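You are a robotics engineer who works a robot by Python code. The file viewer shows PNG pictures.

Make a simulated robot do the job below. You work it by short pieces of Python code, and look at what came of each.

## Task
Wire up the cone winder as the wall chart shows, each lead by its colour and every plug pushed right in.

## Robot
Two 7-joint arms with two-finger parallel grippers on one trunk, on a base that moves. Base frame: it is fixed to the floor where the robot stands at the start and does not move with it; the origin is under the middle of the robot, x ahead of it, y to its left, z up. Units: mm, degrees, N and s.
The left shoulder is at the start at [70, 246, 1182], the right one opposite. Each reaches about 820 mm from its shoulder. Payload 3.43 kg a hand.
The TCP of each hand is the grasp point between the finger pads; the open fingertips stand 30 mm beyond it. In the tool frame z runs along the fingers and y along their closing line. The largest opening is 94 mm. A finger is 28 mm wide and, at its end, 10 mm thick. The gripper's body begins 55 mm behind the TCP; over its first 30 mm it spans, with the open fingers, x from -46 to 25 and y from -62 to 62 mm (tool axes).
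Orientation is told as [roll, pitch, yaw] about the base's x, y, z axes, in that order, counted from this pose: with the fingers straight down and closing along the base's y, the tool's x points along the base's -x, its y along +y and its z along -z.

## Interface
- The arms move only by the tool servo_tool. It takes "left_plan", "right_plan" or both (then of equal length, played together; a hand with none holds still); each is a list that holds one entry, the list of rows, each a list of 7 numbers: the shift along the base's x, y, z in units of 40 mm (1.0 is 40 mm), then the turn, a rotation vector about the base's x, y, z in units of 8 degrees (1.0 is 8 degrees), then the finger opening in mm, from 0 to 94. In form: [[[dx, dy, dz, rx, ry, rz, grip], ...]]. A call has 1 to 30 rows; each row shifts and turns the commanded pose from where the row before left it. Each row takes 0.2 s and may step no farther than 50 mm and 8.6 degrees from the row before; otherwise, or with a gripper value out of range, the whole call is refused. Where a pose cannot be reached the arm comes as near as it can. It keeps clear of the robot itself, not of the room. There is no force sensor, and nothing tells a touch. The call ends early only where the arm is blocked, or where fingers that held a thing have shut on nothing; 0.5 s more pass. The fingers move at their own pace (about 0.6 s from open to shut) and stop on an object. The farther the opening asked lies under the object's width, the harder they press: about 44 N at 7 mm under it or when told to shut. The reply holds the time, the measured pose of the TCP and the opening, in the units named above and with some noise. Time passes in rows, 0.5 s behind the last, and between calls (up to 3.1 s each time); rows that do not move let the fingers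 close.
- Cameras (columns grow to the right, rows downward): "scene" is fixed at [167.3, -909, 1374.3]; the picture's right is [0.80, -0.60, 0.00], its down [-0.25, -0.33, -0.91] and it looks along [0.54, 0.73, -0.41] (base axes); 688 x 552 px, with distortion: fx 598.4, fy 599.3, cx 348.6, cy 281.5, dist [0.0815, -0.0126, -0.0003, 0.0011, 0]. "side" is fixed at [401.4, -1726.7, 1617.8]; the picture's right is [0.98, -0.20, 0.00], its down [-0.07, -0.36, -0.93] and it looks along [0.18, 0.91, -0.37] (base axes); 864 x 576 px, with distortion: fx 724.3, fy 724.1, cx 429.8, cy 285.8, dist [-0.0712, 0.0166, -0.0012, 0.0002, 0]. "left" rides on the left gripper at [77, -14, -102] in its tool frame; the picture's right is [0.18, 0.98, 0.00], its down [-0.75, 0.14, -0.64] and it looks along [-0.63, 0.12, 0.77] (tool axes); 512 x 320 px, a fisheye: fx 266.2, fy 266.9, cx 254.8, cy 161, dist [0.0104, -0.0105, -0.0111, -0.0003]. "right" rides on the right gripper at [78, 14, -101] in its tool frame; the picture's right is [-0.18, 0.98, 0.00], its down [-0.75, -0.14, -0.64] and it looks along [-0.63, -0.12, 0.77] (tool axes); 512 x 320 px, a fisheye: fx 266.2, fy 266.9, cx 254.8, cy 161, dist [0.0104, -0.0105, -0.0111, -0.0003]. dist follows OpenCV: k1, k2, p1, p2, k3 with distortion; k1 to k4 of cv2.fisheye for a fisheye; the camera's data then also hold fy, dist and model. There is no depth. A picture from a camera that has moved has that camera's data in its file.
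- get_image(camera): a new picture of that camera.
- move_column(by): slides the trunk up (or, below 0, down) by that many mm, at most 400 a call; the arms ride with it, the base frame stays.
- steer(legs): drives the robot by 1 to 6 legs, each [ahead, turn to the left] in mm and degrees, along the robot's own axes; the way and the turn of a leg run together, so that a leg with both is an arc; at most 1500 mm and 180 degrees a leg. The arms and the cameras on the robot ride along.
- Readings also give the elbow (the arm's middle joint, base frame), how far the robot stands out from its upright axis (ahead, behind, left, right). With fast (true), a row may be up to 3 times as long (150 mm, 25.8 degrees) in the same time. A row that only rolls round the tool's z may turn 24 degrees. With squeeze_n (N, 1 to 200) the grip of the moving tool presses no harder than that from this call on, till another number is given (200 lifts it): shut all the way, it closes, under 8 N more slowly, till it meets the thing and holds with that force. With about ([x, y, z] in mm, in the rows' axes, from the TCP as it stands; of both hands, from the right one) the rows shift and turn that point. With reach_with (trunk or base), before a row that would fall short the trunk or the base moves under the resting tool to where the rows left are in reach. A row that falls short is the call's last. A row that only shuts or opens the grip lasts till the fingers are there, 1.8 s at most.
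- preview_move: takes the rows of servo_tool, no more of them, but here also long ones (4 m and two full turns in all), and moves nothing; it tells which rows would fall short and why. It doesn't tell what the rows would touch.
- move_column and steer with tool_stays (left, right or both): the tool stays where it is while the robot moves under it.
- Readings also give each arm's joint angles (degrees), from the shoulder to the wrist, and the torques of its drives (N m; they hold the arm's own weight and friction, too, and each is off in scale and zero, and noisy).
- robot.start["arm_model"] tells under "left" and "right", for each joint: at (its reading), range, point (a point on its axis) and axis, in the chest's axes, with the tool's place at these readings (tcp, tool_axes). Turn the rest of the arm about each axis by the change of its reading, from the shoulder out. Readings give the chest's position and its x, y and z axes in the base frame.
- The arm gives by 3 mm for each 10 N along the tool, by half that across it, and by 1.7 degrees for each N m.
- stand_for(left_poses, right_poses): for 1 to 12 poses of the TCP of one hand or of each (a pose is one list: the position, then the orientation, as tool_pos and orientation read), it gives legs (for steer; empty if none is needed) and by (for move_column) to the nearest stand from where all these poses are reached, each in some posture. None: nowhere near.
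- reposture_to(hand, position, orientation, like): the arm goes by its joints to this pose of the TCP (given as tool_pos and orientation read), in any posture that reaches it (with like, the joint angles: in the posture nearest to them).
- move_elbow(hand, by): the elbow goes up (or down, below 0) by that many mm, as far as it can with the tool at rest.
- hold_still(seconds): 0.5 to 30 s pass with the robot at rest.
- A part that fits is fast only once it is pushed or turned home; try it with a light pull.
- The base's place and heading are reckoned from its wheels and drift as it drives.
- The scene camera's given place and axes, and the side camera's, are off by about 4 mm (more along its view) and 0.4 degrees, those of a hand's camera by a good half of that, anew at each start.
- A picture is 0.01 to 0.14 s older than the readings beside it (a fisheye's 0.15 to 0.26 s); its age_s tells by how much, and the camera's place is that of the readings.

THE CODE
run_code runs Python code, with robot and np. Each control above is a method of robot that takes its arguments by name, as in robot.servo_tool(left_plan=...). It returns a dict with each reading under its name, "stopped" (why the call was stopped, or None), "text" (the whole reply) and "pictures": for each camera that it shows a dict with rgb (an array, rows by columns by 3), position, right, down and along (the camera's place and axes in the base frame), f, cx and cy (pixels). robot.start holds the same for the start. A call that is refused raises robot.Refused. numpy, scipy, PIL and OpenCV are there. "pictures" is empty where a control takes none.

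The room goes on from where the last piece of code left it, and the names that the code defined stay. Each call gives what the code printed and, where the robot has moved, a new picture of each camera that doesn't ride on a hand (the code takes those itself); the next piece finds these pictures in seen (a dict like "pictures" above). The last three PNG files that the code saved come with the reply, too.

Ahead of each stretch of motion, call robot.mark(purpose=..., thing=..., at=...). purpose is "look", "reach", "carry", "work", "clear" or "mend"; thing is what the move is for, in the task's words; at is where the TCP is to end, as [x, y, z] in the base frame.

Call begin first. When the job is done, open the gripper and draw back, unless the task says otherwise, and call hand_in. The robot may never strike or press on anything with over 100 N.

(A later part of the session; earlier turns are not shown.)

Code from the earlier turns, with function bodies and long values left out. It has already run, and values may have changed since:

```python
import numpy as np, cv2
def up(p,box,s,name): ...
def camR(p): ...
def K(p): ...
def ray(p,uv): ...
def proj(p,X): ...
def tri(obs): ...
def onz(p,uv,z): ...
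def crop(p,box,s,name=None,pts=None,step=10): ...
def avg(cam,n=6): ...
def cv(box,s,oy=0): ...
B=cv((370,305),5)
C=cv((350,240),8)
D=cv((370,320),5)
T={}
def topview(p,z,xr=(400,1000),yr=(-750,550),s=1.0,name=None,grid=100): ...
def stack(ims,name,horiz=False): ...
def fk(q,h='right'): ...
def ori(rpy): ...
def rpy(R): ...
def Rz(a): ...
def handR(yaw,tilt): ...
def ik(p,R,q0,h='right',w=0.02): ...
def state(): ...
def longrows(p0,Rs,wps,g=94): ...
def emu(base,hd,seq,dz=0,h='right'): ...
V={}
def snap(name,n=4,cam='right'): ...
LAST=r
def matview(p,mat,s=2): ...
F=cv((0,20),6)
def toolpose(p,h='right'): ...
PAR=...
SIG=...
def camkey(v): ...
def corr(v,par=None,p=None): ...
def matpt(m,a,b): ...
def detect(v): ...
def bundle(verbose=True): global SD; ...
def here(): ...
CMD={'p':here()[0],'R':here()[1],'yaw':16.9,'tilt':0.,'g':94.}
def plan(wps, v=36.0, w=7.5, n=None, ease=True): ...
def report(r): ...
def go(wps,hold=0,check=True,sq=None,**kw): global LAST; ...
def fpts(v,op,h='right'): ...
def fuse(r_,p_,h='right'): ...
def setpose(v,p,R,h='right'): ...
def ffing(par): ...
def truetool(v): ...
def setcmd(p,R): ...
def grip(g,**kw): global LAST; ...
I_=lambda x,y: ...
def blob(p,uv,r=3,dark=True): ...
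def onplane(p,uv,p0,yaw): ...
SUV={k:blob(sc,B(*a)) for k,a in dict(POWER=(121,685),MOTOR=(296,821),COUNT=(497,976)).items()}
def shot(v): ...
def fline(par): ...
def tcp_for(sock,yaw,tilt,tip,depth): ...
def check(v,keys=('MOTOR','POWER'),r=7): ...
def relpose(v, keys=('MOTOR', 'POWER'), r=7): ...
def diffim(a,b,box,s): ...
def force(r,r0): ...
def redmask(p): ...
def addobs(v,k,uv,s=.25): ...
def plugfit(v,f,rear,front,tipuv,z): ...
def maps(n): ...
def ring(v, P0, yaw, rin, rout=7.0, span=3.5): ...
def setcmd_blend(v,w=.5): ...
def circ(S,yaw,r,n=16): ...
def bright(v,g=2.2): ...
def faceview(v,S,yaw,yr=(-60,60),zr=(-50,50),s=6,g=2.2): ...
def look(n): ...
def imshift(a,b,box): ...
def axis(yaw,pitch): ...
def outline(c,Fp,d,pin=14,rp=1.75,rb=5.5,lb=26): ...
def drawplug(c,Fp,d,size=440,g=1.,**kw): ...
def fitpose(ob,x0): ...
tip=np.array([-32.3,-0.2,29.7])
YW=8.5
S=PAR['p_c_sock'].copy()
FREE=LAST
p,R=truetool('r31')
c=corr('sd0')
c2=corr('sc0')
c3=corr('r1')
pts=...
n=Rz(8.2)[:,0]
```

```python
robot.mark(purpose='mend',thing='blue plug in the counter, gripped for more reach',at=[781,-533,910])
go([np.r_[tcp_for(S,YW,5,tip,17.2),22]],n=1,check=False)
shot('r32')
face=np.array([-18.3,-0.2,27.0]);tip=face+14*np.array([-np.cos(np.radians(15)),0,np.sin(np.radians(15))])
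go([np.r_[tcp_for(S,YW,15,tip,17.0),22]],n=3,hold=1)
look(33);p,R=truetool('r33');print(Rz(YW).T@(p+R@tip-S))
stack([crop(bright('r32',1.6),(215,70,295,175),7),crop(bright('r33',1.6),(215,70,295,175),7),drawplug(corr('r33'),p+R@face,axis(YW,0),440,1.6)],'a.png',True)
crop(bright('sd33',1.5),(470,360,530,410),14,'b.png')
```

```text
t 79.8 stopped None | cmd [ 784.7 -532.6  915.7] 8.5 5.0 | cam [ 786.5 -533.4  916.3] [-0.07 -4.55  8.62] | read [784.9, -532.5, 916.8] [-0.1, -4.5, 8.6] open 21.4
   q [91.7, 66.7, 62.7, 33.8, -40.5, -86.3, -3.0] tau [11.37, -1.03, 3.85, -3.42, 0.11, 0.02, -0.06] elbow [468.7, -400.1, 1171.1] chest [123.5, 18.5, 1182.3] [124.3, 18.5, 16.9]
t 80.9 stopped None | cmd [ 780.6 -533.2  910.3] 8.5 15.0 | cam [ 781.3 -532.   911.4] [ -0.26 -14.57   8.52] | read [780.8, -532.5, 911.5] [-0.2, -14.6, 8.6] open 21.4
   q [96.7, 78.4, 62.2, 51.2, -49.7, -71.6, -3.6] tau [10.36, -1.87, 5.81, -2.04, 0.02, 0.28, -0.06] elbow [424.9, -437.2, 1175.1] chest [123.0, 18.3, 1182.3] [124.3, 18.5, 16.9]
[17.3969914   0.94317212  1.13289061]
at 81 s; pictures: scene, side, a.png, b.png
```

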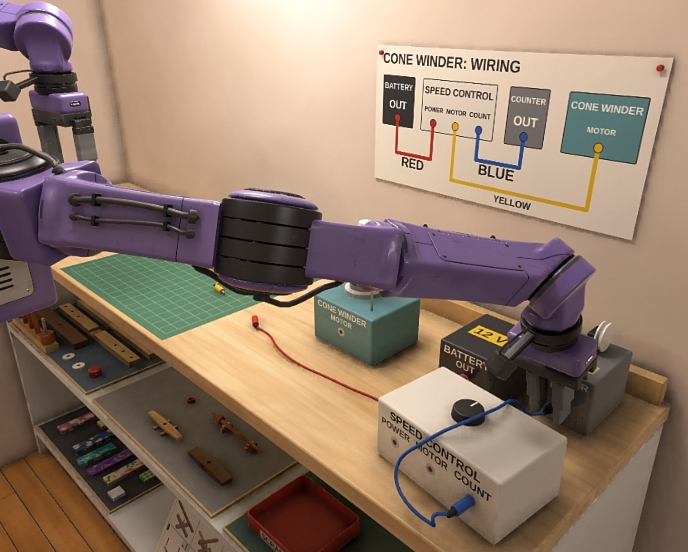

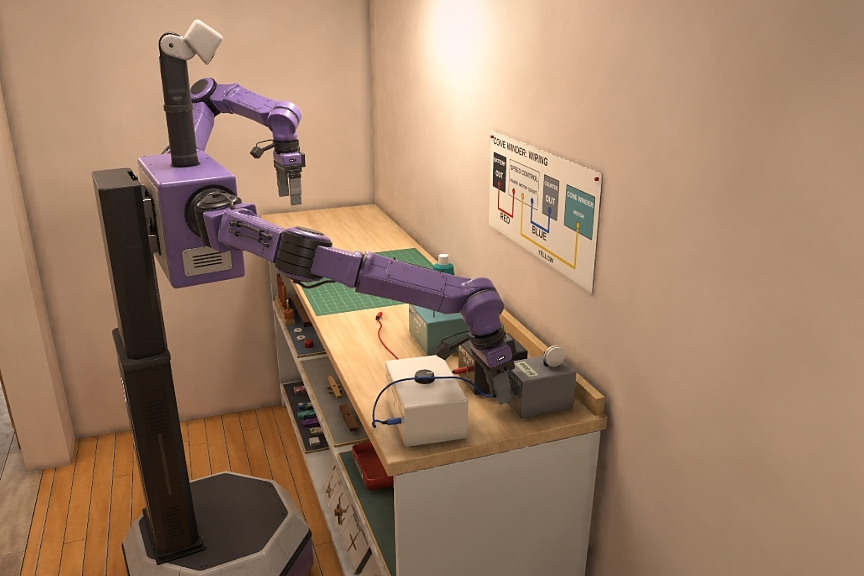

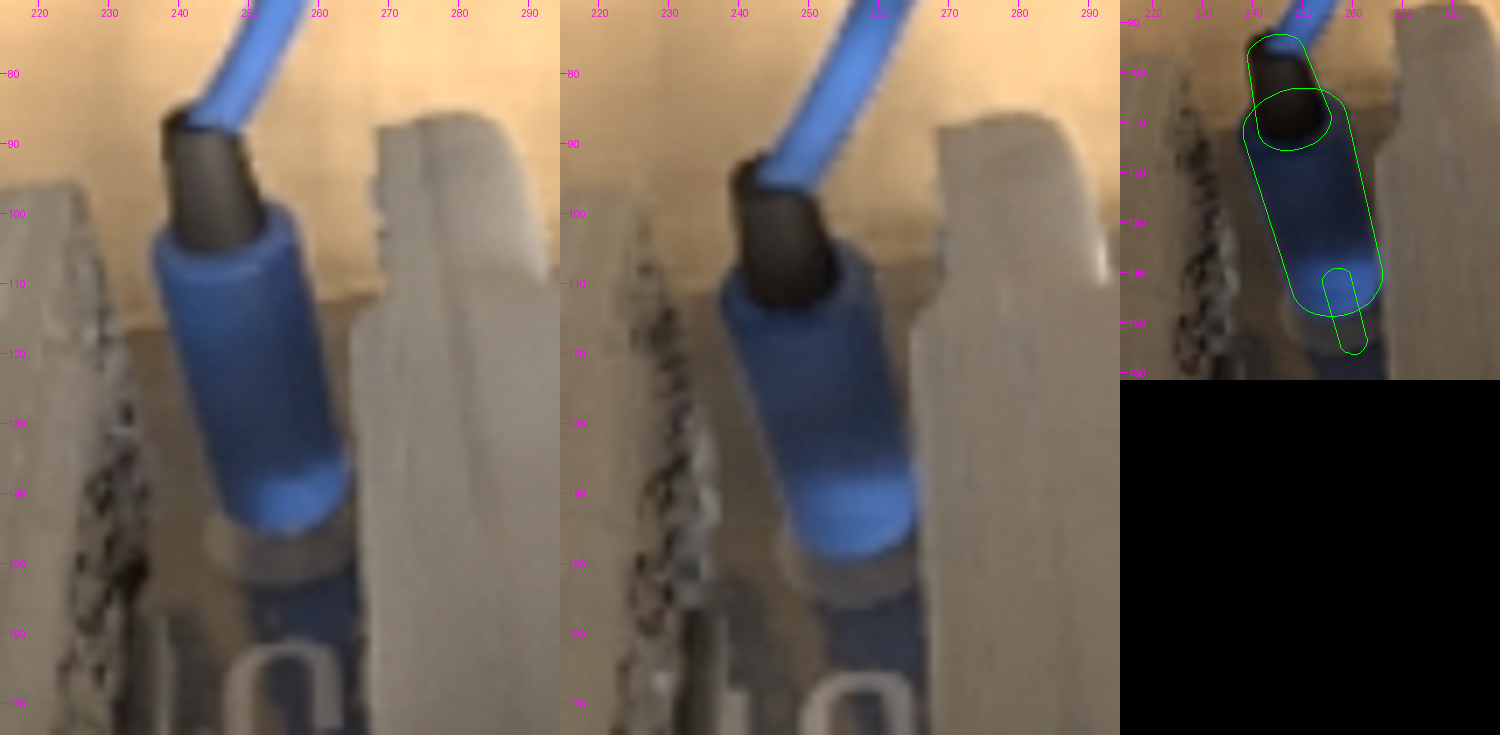

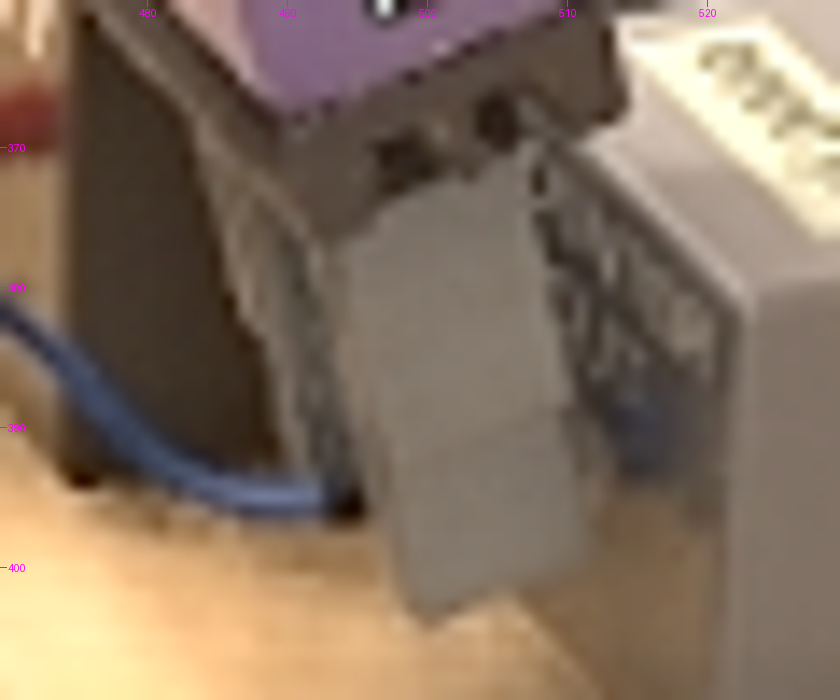

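```python
FREE=LAST
grip(0)
robot.mark(purpose='work',thing='blue plug into OUT on the counter',at=[float(x) for x in tcp_for(S,YW,15,tip,49)[:3].round()])
go([np.r_[tcp_for(S,YW,15,tip,53),0]],v=4,hold=2);force(LAST,FREE)
look(34);p,R=truetool('r34');print('tip rel',Rz(YW).T@(p+R@tip-S))
stack([crop(bright('r33',1.6),(215,80,345,195),5),crop(bright('r34',1.6),(215,80,345,195),5)],'a.png',True)
stack([crop(V['sd34'],(490,335,615,435),6),crop(V['sc34'],(560,315,680,445),5)],'b.png',True)
```

```text
t 81.4 stopped None | cmd [ 780.6 -533.2  910.3] 8.5 15.0 | cam [ 782.8 -531.7  911.6] [  0.13 -15.04   8.47] | read [781.1, -532.7, 911.3] [0.2, -15.0, 8.5] open 10.6
   q [96.5, 78.6, 62.3, 51.2, -49.1, -71.2, -4.2] tau [9.58, -1.23, 5.44, -2.27, 0.03, 0.17, 0.0] elbow [422.7, -441.2, 1177.7] chest [123.3, 18.4, 1182.3] [124.3, 18.5, 16.9]
t 84.1 stopped None | cmd [ 816.3 -527.9  910.3] 8.5 15.0 | cam [ 810.9 -527.7  912.3] [  0.12 -14.38   8.6 ] | read [810.7, -528.6, 911.4] [0.0, -14.3, 8.6] open 10.6
   q [90.2, 67.1, 62.9, 34.4, -39.1, -74.1, -9.6] tau [14.68, -3.62, 6.22, -3.93, 0.74, 2.12, -0.01] elbow [465.5, -404.3, 1168.0] chest [121.6, 18.3, 1182.6] [124.2, 18.4, 16.8]
force by hand (along, left, up) [ 8.9 -1.7  3.7]
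tip rel [47.60714056  0.97964293  1.21895326]
at 84 s; pictures: scene, side, a.png, b.png
```

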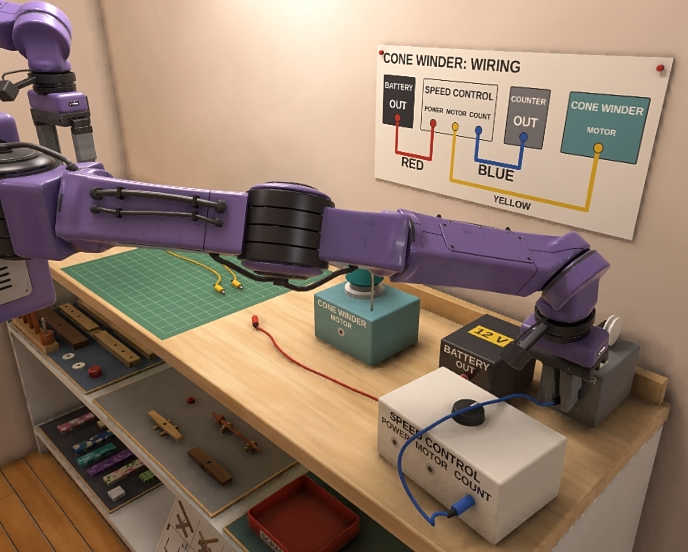

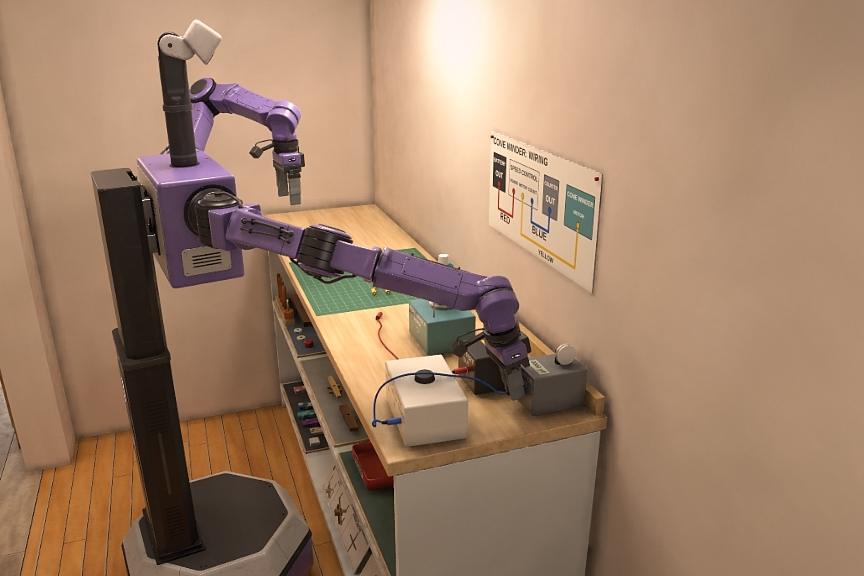

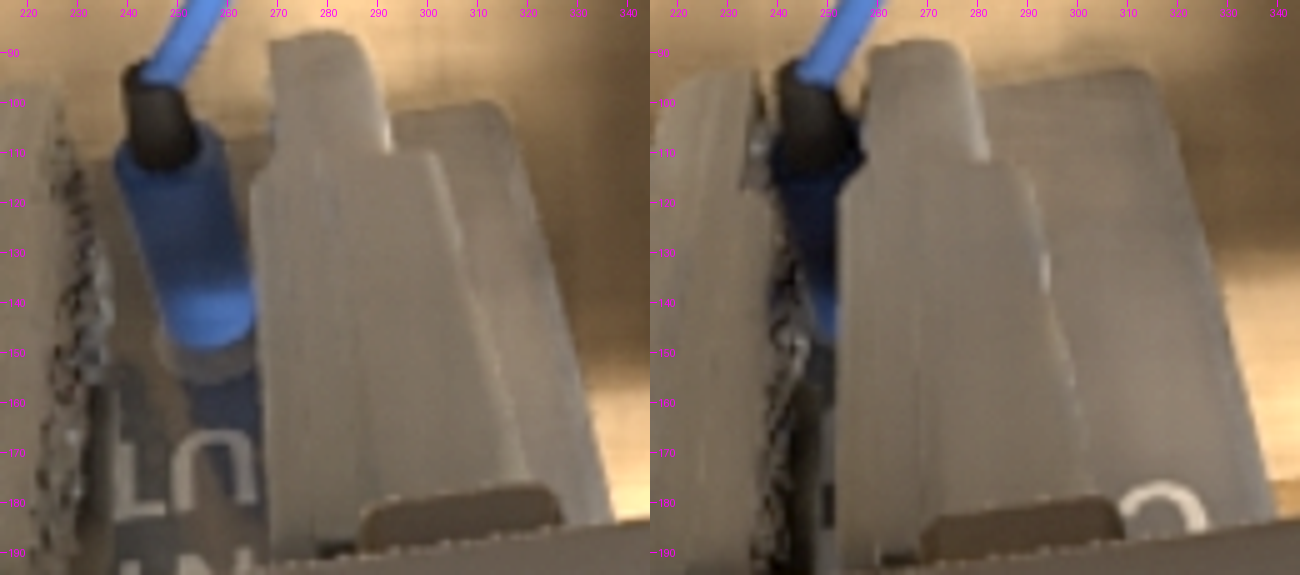

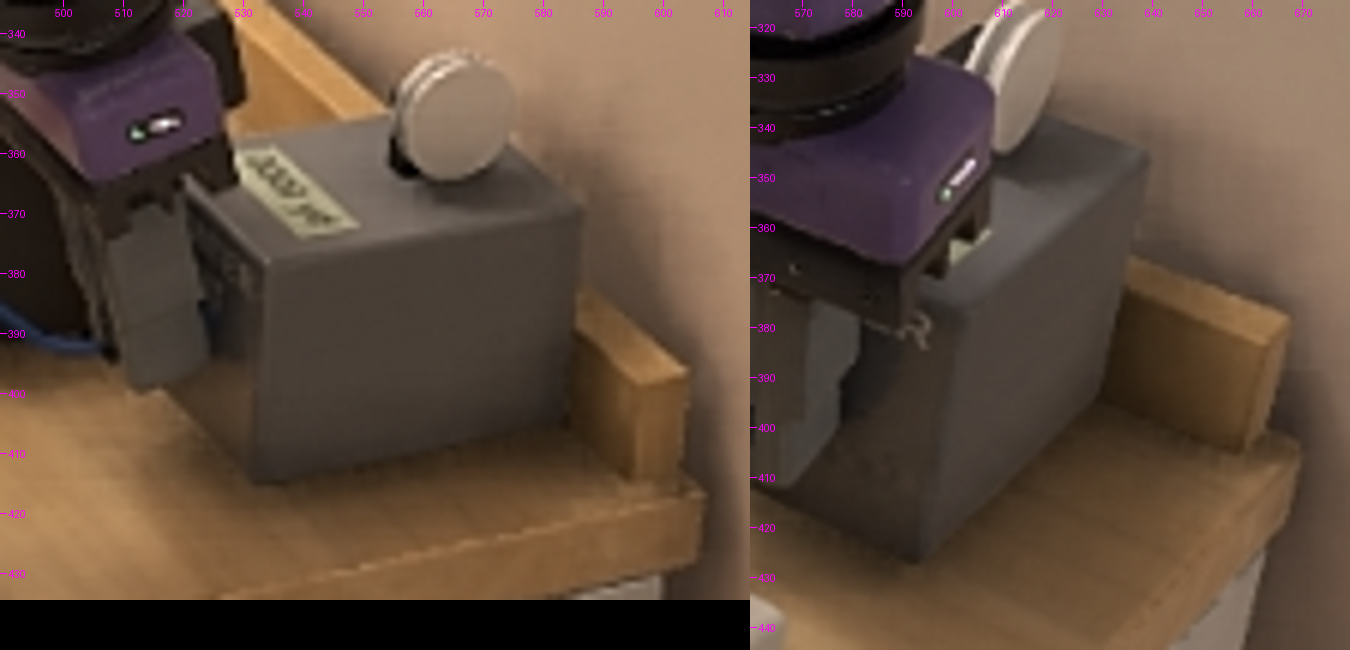

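```python
go([np.r_[tcp_for(S,YW,15,tip,56),0]],v=3,hold=2);force(LAST,FREE)
look(35);imshift('r34','r35',(295,85,325,115));imshift('r34','r35',(308,168,330,183));imshift('sd34','sd35',(545,340,590,420))
go([np.r_[tcp_for(S,YW,15,tip,45.6),0]],v=4,hold=2);force(LAST,FREE)
look(36);imshift('r35','r36',(295,85,325,115));imshift('r35','r36',(308,168,330,183));imshift('sd35','sd36',(545,340,590,420))
stack([crop(bright('r35',1.6),(215,80,345,195),5),crop(bright('r36',1.6),(215,80,345,195),5)],'a.png',True)
stack([crop(V['sc36'],(375,385,505,535),6),crop(V['sd36'],(360,355,450,440),8)],'b.png',True)
crop(V['sc36'],(240,305,275,340),16,'c.png')
```

```text
t 85.0 stopped None | cmd [ 819.2 -527.4  910.3] 8.5 15.0 | cam [ 812.1 -528.3  911.3] [  0.11 -13.89   8.51] | read [810.9, -528.5, 911.6] [0.1, -14.0, 8.7] open 10.6
   q [89.4, 66.0, 63.1, 32.5, -38.1, -74.8, -10.0] tau [17.35, -4.37, 6.84, -3.75, 0.89, 3.42, 0.06] elbow [469.9, -399.7, 1167.7] chest [119.4, 17.8, 1181.8] [124.1, 18.4, 16.8]
force by hand (along, left, up) [15.8 -4.8  3.4]
r34 -> r35 px 0.0 0.1999999999999993 q 1.0
r34 -> r35 px 0.09999999999999964 -0.20000000000000018 q 1.0
sd34 -> sd35 px 0.0 0.0 q 1.0
t 86.5 stopped None | cmd [ 808.9 -529.   910.3] 8.5 15.0 | cam [ 812.3 -527.9  912. ] [  0.09 -15.2    8.29] | read [810.4, -528.3, 910.9] [0.1, -15.1, 8.3] open 10.6
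   q [91.7, 69.3, 62.1, 37.8, -40.8, -72.2, -8.8] tau [10.37, 0.38, 3.32, -2.19, 0.02, -0.37, -0.09] elbow [459.2, -412.2, 1168.8] chest [123.1, 18.8, 1181.6] [124.4, 18.5, 16.9]
force by hand (along, left, up) [-3.6  1.7  0.4]
r35 -> r36 px 0.1999999999999993 -0.40000000000000036 q 0.98
r35 -> r36 px 0.0 0.8000000000000007 q 0.99
sd35 -> sd36 px 0.0 0.0 q 1.0
at 87 s; pictures: scene, side, a.png, b.png, c.png
```

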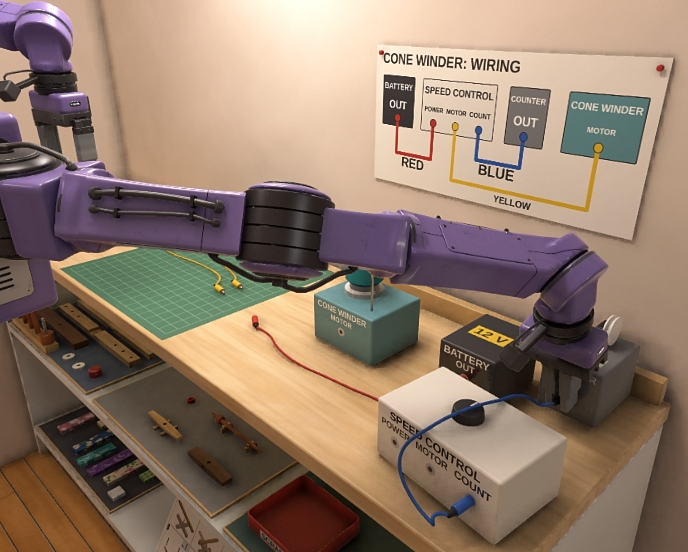

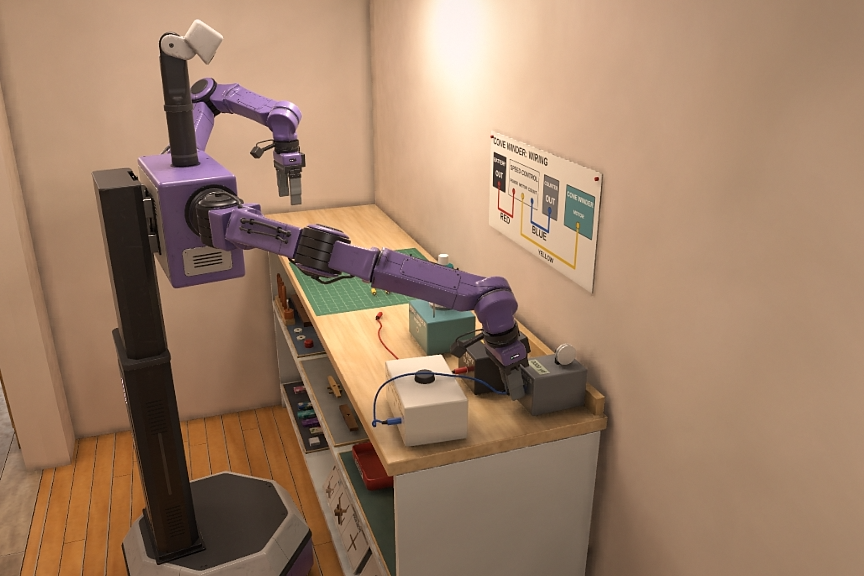

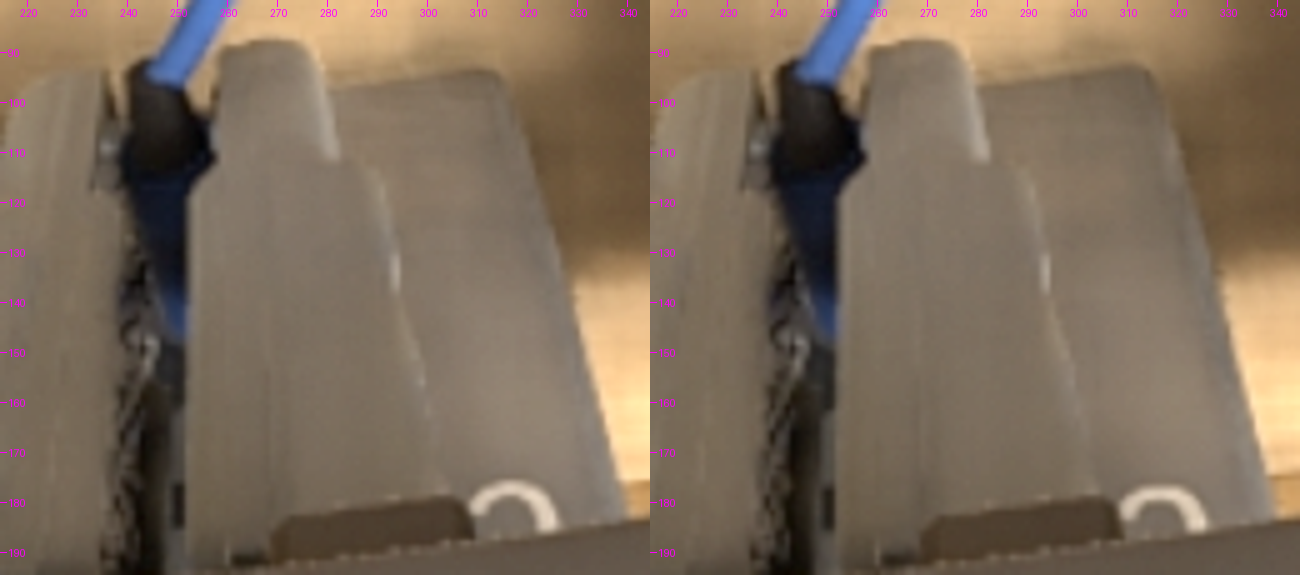

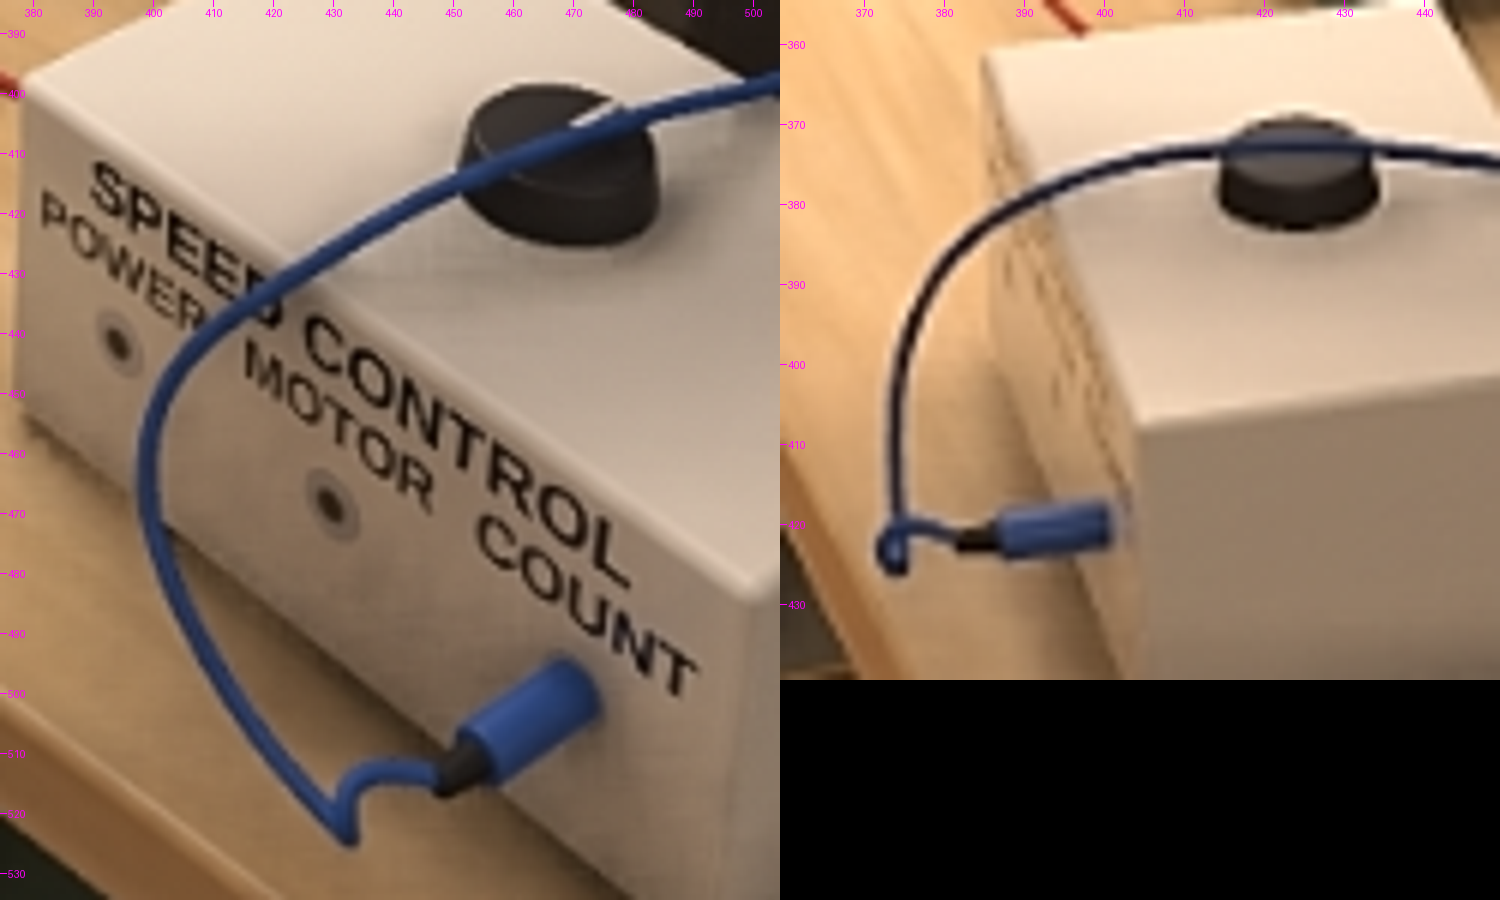

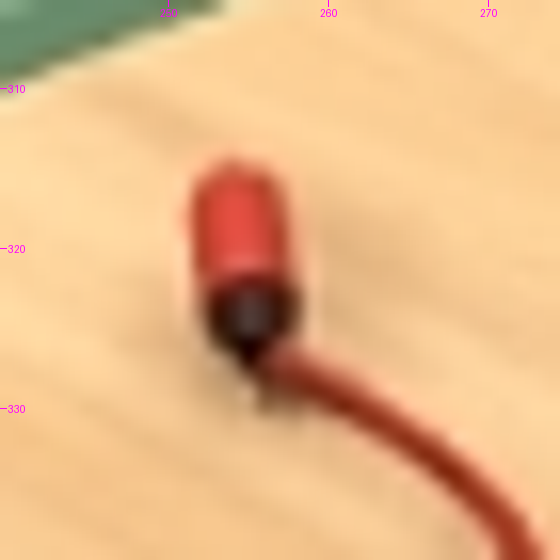

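```python
robot.mark(purpose='clear',thing='blue plug in the counter',at=[795,-528,970])
go([np.r_[tcp_for(S,YW,15,tip,46.5),28]],n=1,check=False)
shot('r37')
X=onz(corr('sc36'),(254.7,321),855.4);g=X-Rz(61)[:,0]*5;print(X)
robot.mark(purpose='reach',thing='red lead, second plug',at=[float(g[0]),float(g[1]),881.])
go([(800,-529,965,8.5,15,28),(720,-460,1040,12,10,28),(600,-260,1020,35,4,30),(g[0]-3,g[1]-25,950,58,0,30),(g[0],g[1],922,61,0,30)],hold=3)
look(38);print(detect('r38'))
stack([crop(bright('r37',1.6),(215,75,295,175),7),crop(V['r38'],(0,0,512,320),2,step=20)],'a.png',True)
crop(V['r38'],(180,30,320,130),10,'b.png')
stack([crop(V['sc38'],(500,365,620,440),7),crop(V['sd38'],(460,360,550,420),7)],'c.png',True)
```

```text
t 87.1 stopped None | cmd [ 809.8 -528.8  910.3] 8.5 15.0 | cam [ 809.1 -528.   908.9] [ -0.39 -14.77   8.36] | read [809.3, -528.7, 909.4] [-0.3, -14.8, 8.5] open 27.4
   q [91.9, 69.4, 61.8, 38.3, -41.4, -72.1, -8.4] tau [11.39, -1.07, 4.22, -3.38, 0.21, 0.14, 0.01] elbow [458.7, -411.5, 1171.4] chest [122.1, 17.4, 1182.2] [124.2, 18.4, 16.9]
[611.7 -26.1 855.4]
t 92.2 stopped None | cmd [609.3 -30.5 922. ] 61.0 0.0 | cam [610.4 -29.7 921.7] [-0.34  0.11 60.89] | read [610.0, -30.8, 922.6] [-0.3, 0.1, 60.9] open 30.7
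   q [100.0, 51.0, 67.4, 113.7, -64.5, -88.3, 43.3] tau [12.86, -0.15, 7.39, 0.11, -0.06, 0.1, -0.07] elbow [515.0, -339.5, 1206.9] chest [122.0, 17.4, 1180.6] [124.2, 18.5, 16.9]
54
at 92 s; pictures: scene, side, a.png, b.png, c.png
```

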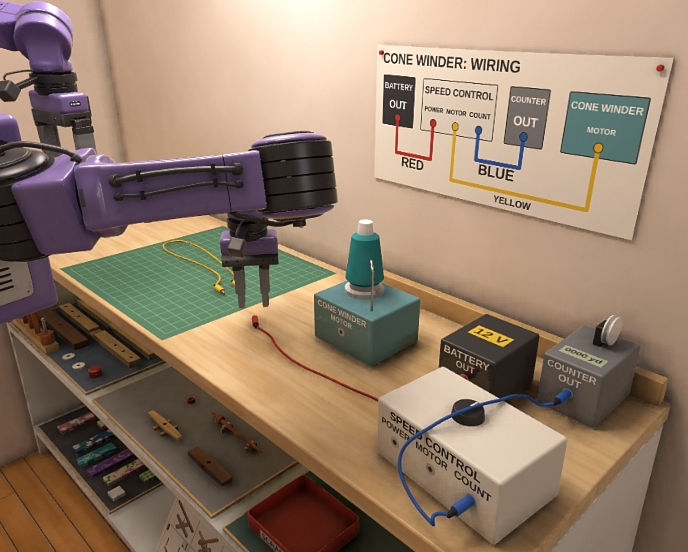

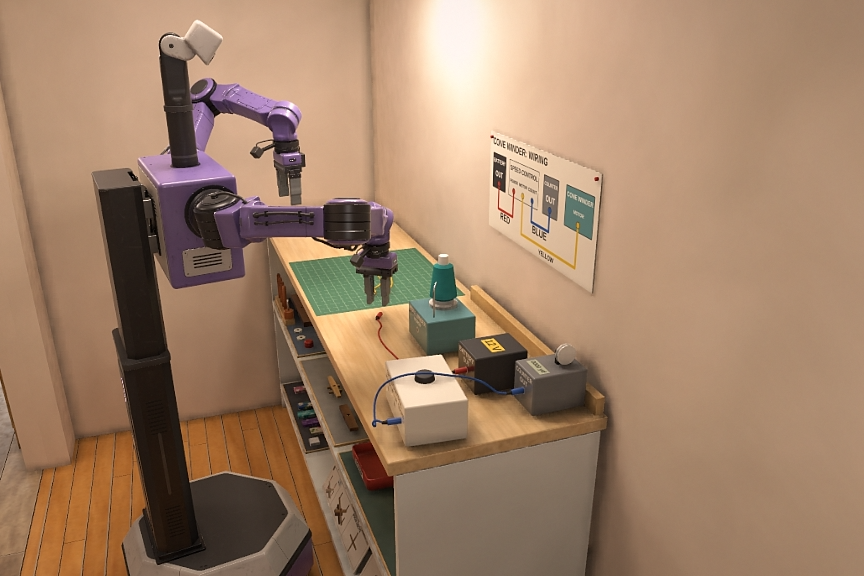

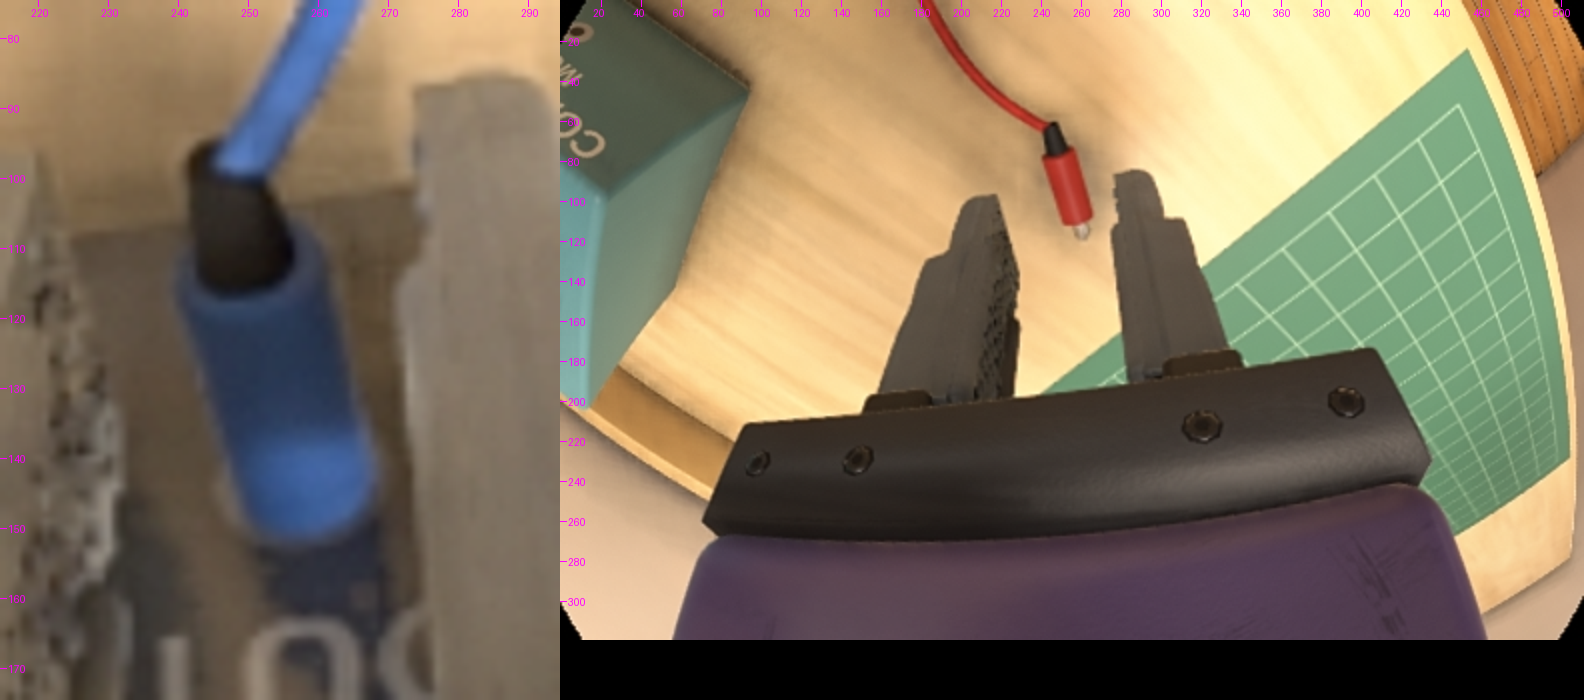

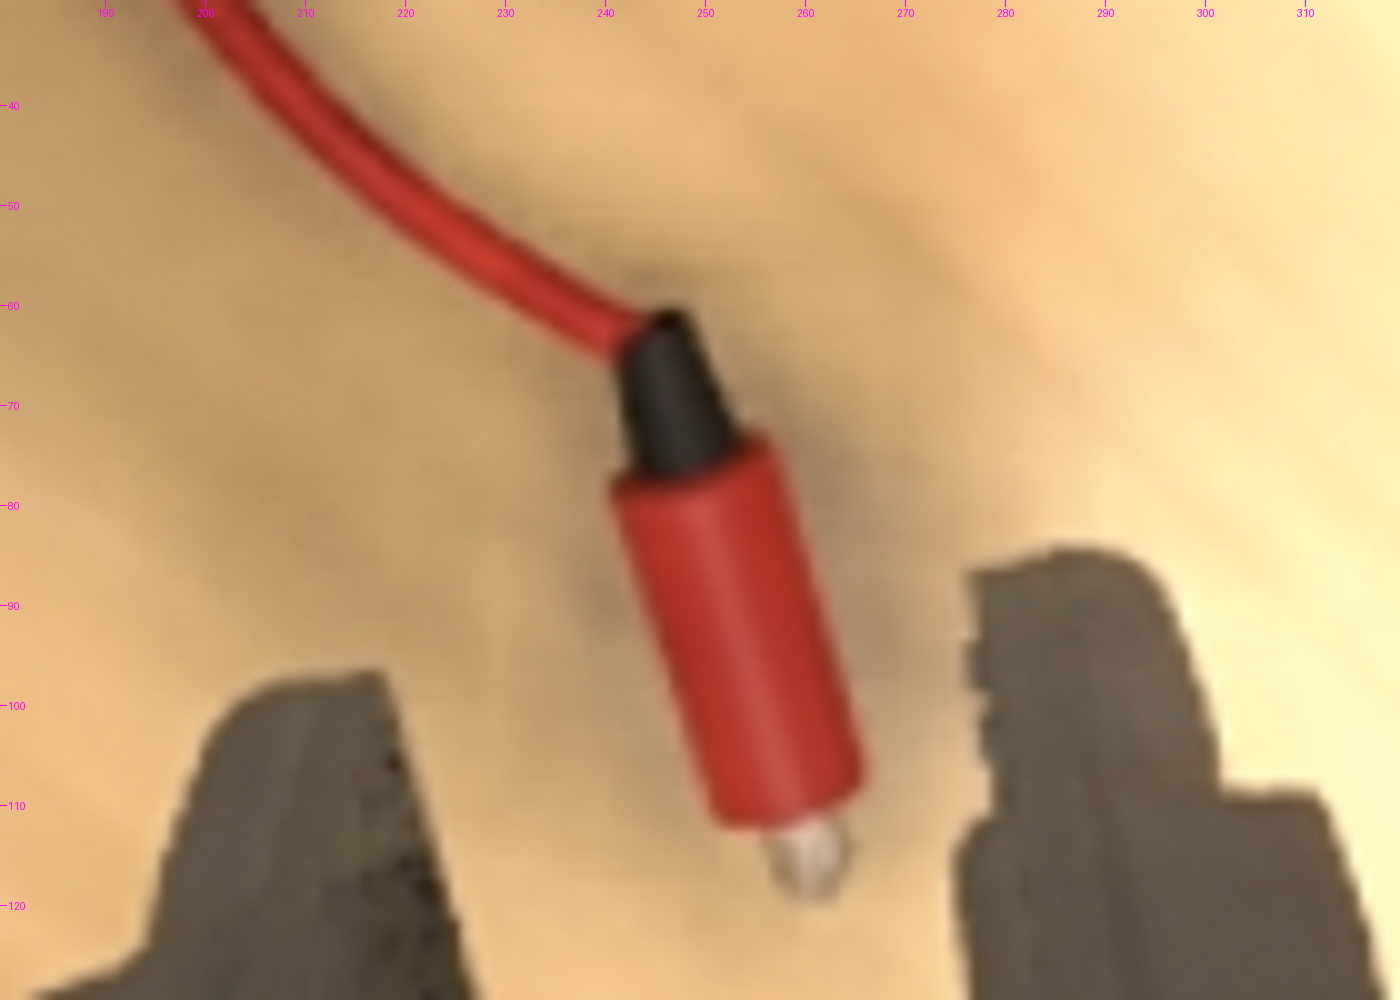

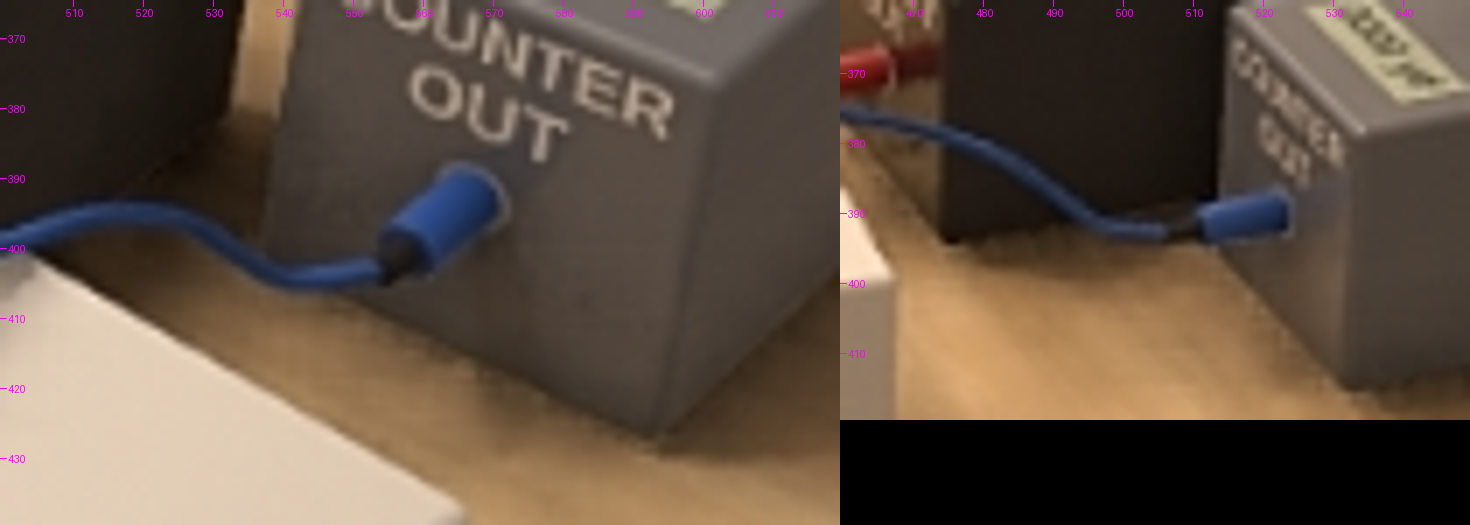

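```python
PAR['v_r38']=np.zeros(6);SIG['v_r38']=np.array([.6,.6,.6,.1,.1,.1]);bundle(False);print(PAR['v_r38'],PAR['mat'],PAR['cam_r'])
G=cv((180,30),10);S1=cv((240,305),16);ZP=PAR['mat'][3]+5.5
Ff,yw,tp=plugfit('r38',G,((611,488),(772,440)),((715,820),(868,773)),(818,902),ZP)
x=fitpose([(corr('r38'),9.5,G(818,902),.6),(corr('r38'),0,G(791,797),.5),(corr('r38'),-26,G(691,464),.5),(corr('sc36'),0,S1(236,207),.4),(corr('sc36'),-26,S1(252,314),.4)],[618,-15,855,63,0])
snap('l38',cam='left');cl=corr('l1',p=dict(V['l1'],rgb=V['l38']['rgb']))
stack([drawplug(c,Ff,axis(yw,0),380,pin=9.5,rp=2.75) for c in (corr('r38'),corr('sc38'),corr('sd38'),cl)],'a.png',True)
for k in ('POWER','MOTOR'):
    b=blob(V['sc38'],SUV[k]);o,d=ray(corr('sc38'),b);T[k+'2']=o+d*(PAR['p_'+k][2]-o[2])/d[2];print(k,np.subtract(b,SUV[k]),T[k+'2'],PAR['p_'+k])
print(truetool('r38')[0])
```

```text
[ 0.44742277  0.22510388  0.19527885 -0.01166333 -0.01601481  0.02982209] [467.3650812   35.45918823   8.16193754 849.96389906  24.14697944
  25.34860774] [ 2.56520702  4.48298511  2.87502639 -0.14076387  0.04370174  0.13747424]
dia 11.4 [606.7 -37.5 855.5]
dia 11.7 [617.7  -13.35 855.5 ]
len 26.5 pin 9.1 yaw 65.5 65.1
[ 6.176e+02 -1.370e+01  8.557e+02  6.540e+01  8.000e-01] [ 0.4  0.5 -0.5 -0.6  0.1  0.2  0.  -0.1 -0.1  0. ]
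POWER [0.50062932 0.21242537] [ 571.20973507 -464.56418833  888.96016538] [ 570.9313354  -463.93413181  888.96016538]
MOTOR [ 0.81852765 -0.01248502] [ 573.81584669 -524.51242775  888.95950811] [ 572.97811159 -523.95274424  888.95950811]
[609.64055906 -29.76745705 922.21294596]
at 92 s; pictures: a.png
```

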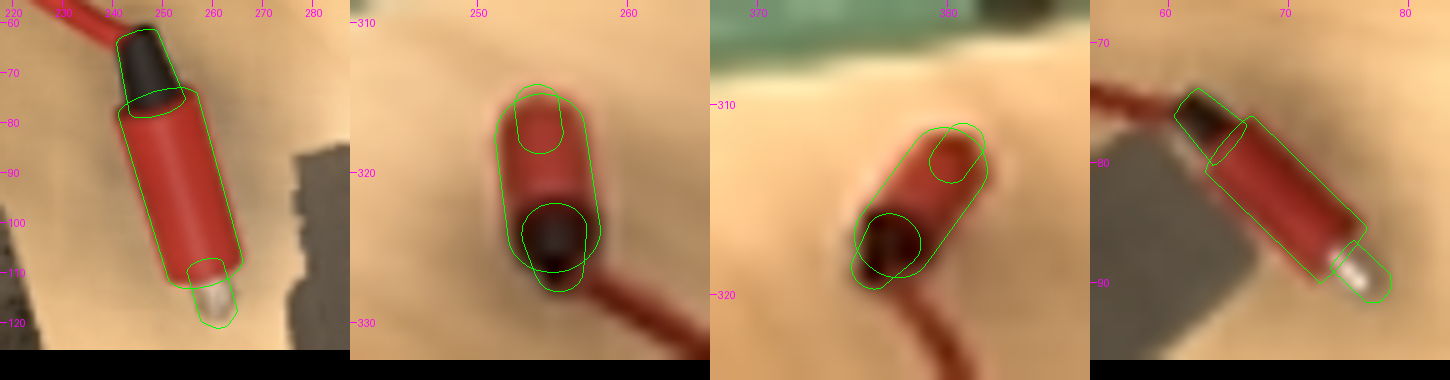

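```python
setcmd(*truetool('r38'))
Ff=np.array([617.5,-13.8,855.5]);yw=65.4;g=Ff-Rz(yw)[:,0]*18.7
robot.mark(purpose='reach',thing='red lead, second plug',at=[float(g[0]),float(g[1]),880.8])
go([(g[0],g[1],880.8,yw,0,30)],v=16)
grip(0)
look(39);print(detect('r39'));PAR['v_r39']=np.zeros(6);SIG['v_r39']=np.array([.6,.6,.6,.1,.1,.1]);bundle(False)
p,R=truetool('r39');face=R.T@(Ff-p);print(p,rpy(R),'face in tool',face,PAR['mat'][3])
drawplug(corr('r39'),Ff,axis(yw,0),800,1.8,pin=9.5,rp=2.75).save('a.png')
assert 9.5<LAST['right_opening']<12 and -21<face[0]<-16
face[1]=-.1;tip=face+[-9.5,0,0];S=T['POWER2'].copy();YW=2.5
setcmd(p,R);a=tcp_for(S,YW,0,tip,-8)
robot.mark(purpose='carry',thing='red lead, second plug, to POWER on the speed control',at=[float(x) for x in a[:3].round()])
go([(598,-35,925,62,0,0),(525,-140,960,45,0,0),(500,-330,945,15,0,0),(515,-450,922,3,0,0),np.r_[a,0]],hold=3)
look(40)
crop(V['r40'],(0,0,512,320),3,'b.png',step=20,pts=proj(corr('r40'),[T['POWER2'],T['MOTOR2']]))
```

```text
t 93.7 stopped None | cmd [609.7 -30.8 880.8] 65.4 0.0 | cam [607.6 -31.4 881.2] [ 0.18  0.08 65.21] | read [607.4, -30.1, 880.9] [0.2, 0.2, 65.3] open 30.7
   q [93.4, 50.1, 67.6, 111.6, -70.8, -84.0, 37.7] tau [13.0, -0.72, 7.08, 0.07, 0.0, 0.09, -0.07] elbow [516.3, -331.1, 1186.5] chest [122.9, 18.1, 1184.7] [124.2, 18.5, 16.9]
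t 94.3 stopped None | cmd [609.7 -30.8 880.8] 65.4 0.0 | cam [607.7 -31.1 881.8] [ 0.25  0.22 65.25] | read [607.4, -30.7, 881.8] [0.2, 0.1, 65.4] open 10.2
   q [93.5, 50.1, 67.6, 111.6, -70.7, -84.1, 37.6] tau [13.57, 0.17, 7.1, 0.63, 0.05, 0.02, -0.01] elbow [518.7, -331.1, 1184.3] chest [122.9, 18.2, 1184.7] [124.2, 18.5, 16.9]
32
[607.71311764 -30.44239929 882.2117337 ] [ 0.26300438  0.10999292 65.35427514] face in tool [-19.25877222  -2.0777719   26.66555445] 850.0234210892633
t 98.4 stopped None | cmd [ 534.5 -466.1  915.6] 2.5 0.0 | cam [ 534.3 -466.4  916.7] [-0.02 -0.36  2.56] | read [534.2, -466.5, 916.5] [-0.1, -0.3, 2.6] open 10.2
   q [111.8, 128.0, 66.7, 114.4, -69.3, -109.4, 38.6] tau [1.21, -4.9, 7.23, 2.21, -0.01, 0.02, -0.03] elbow [200.5, -472.6, 1113.0] chest [122.4, 18.0, 1181.0] [124.2, 18.5, 16.9]
at 98 s; pictures: scene, side, a.png, b.png
```

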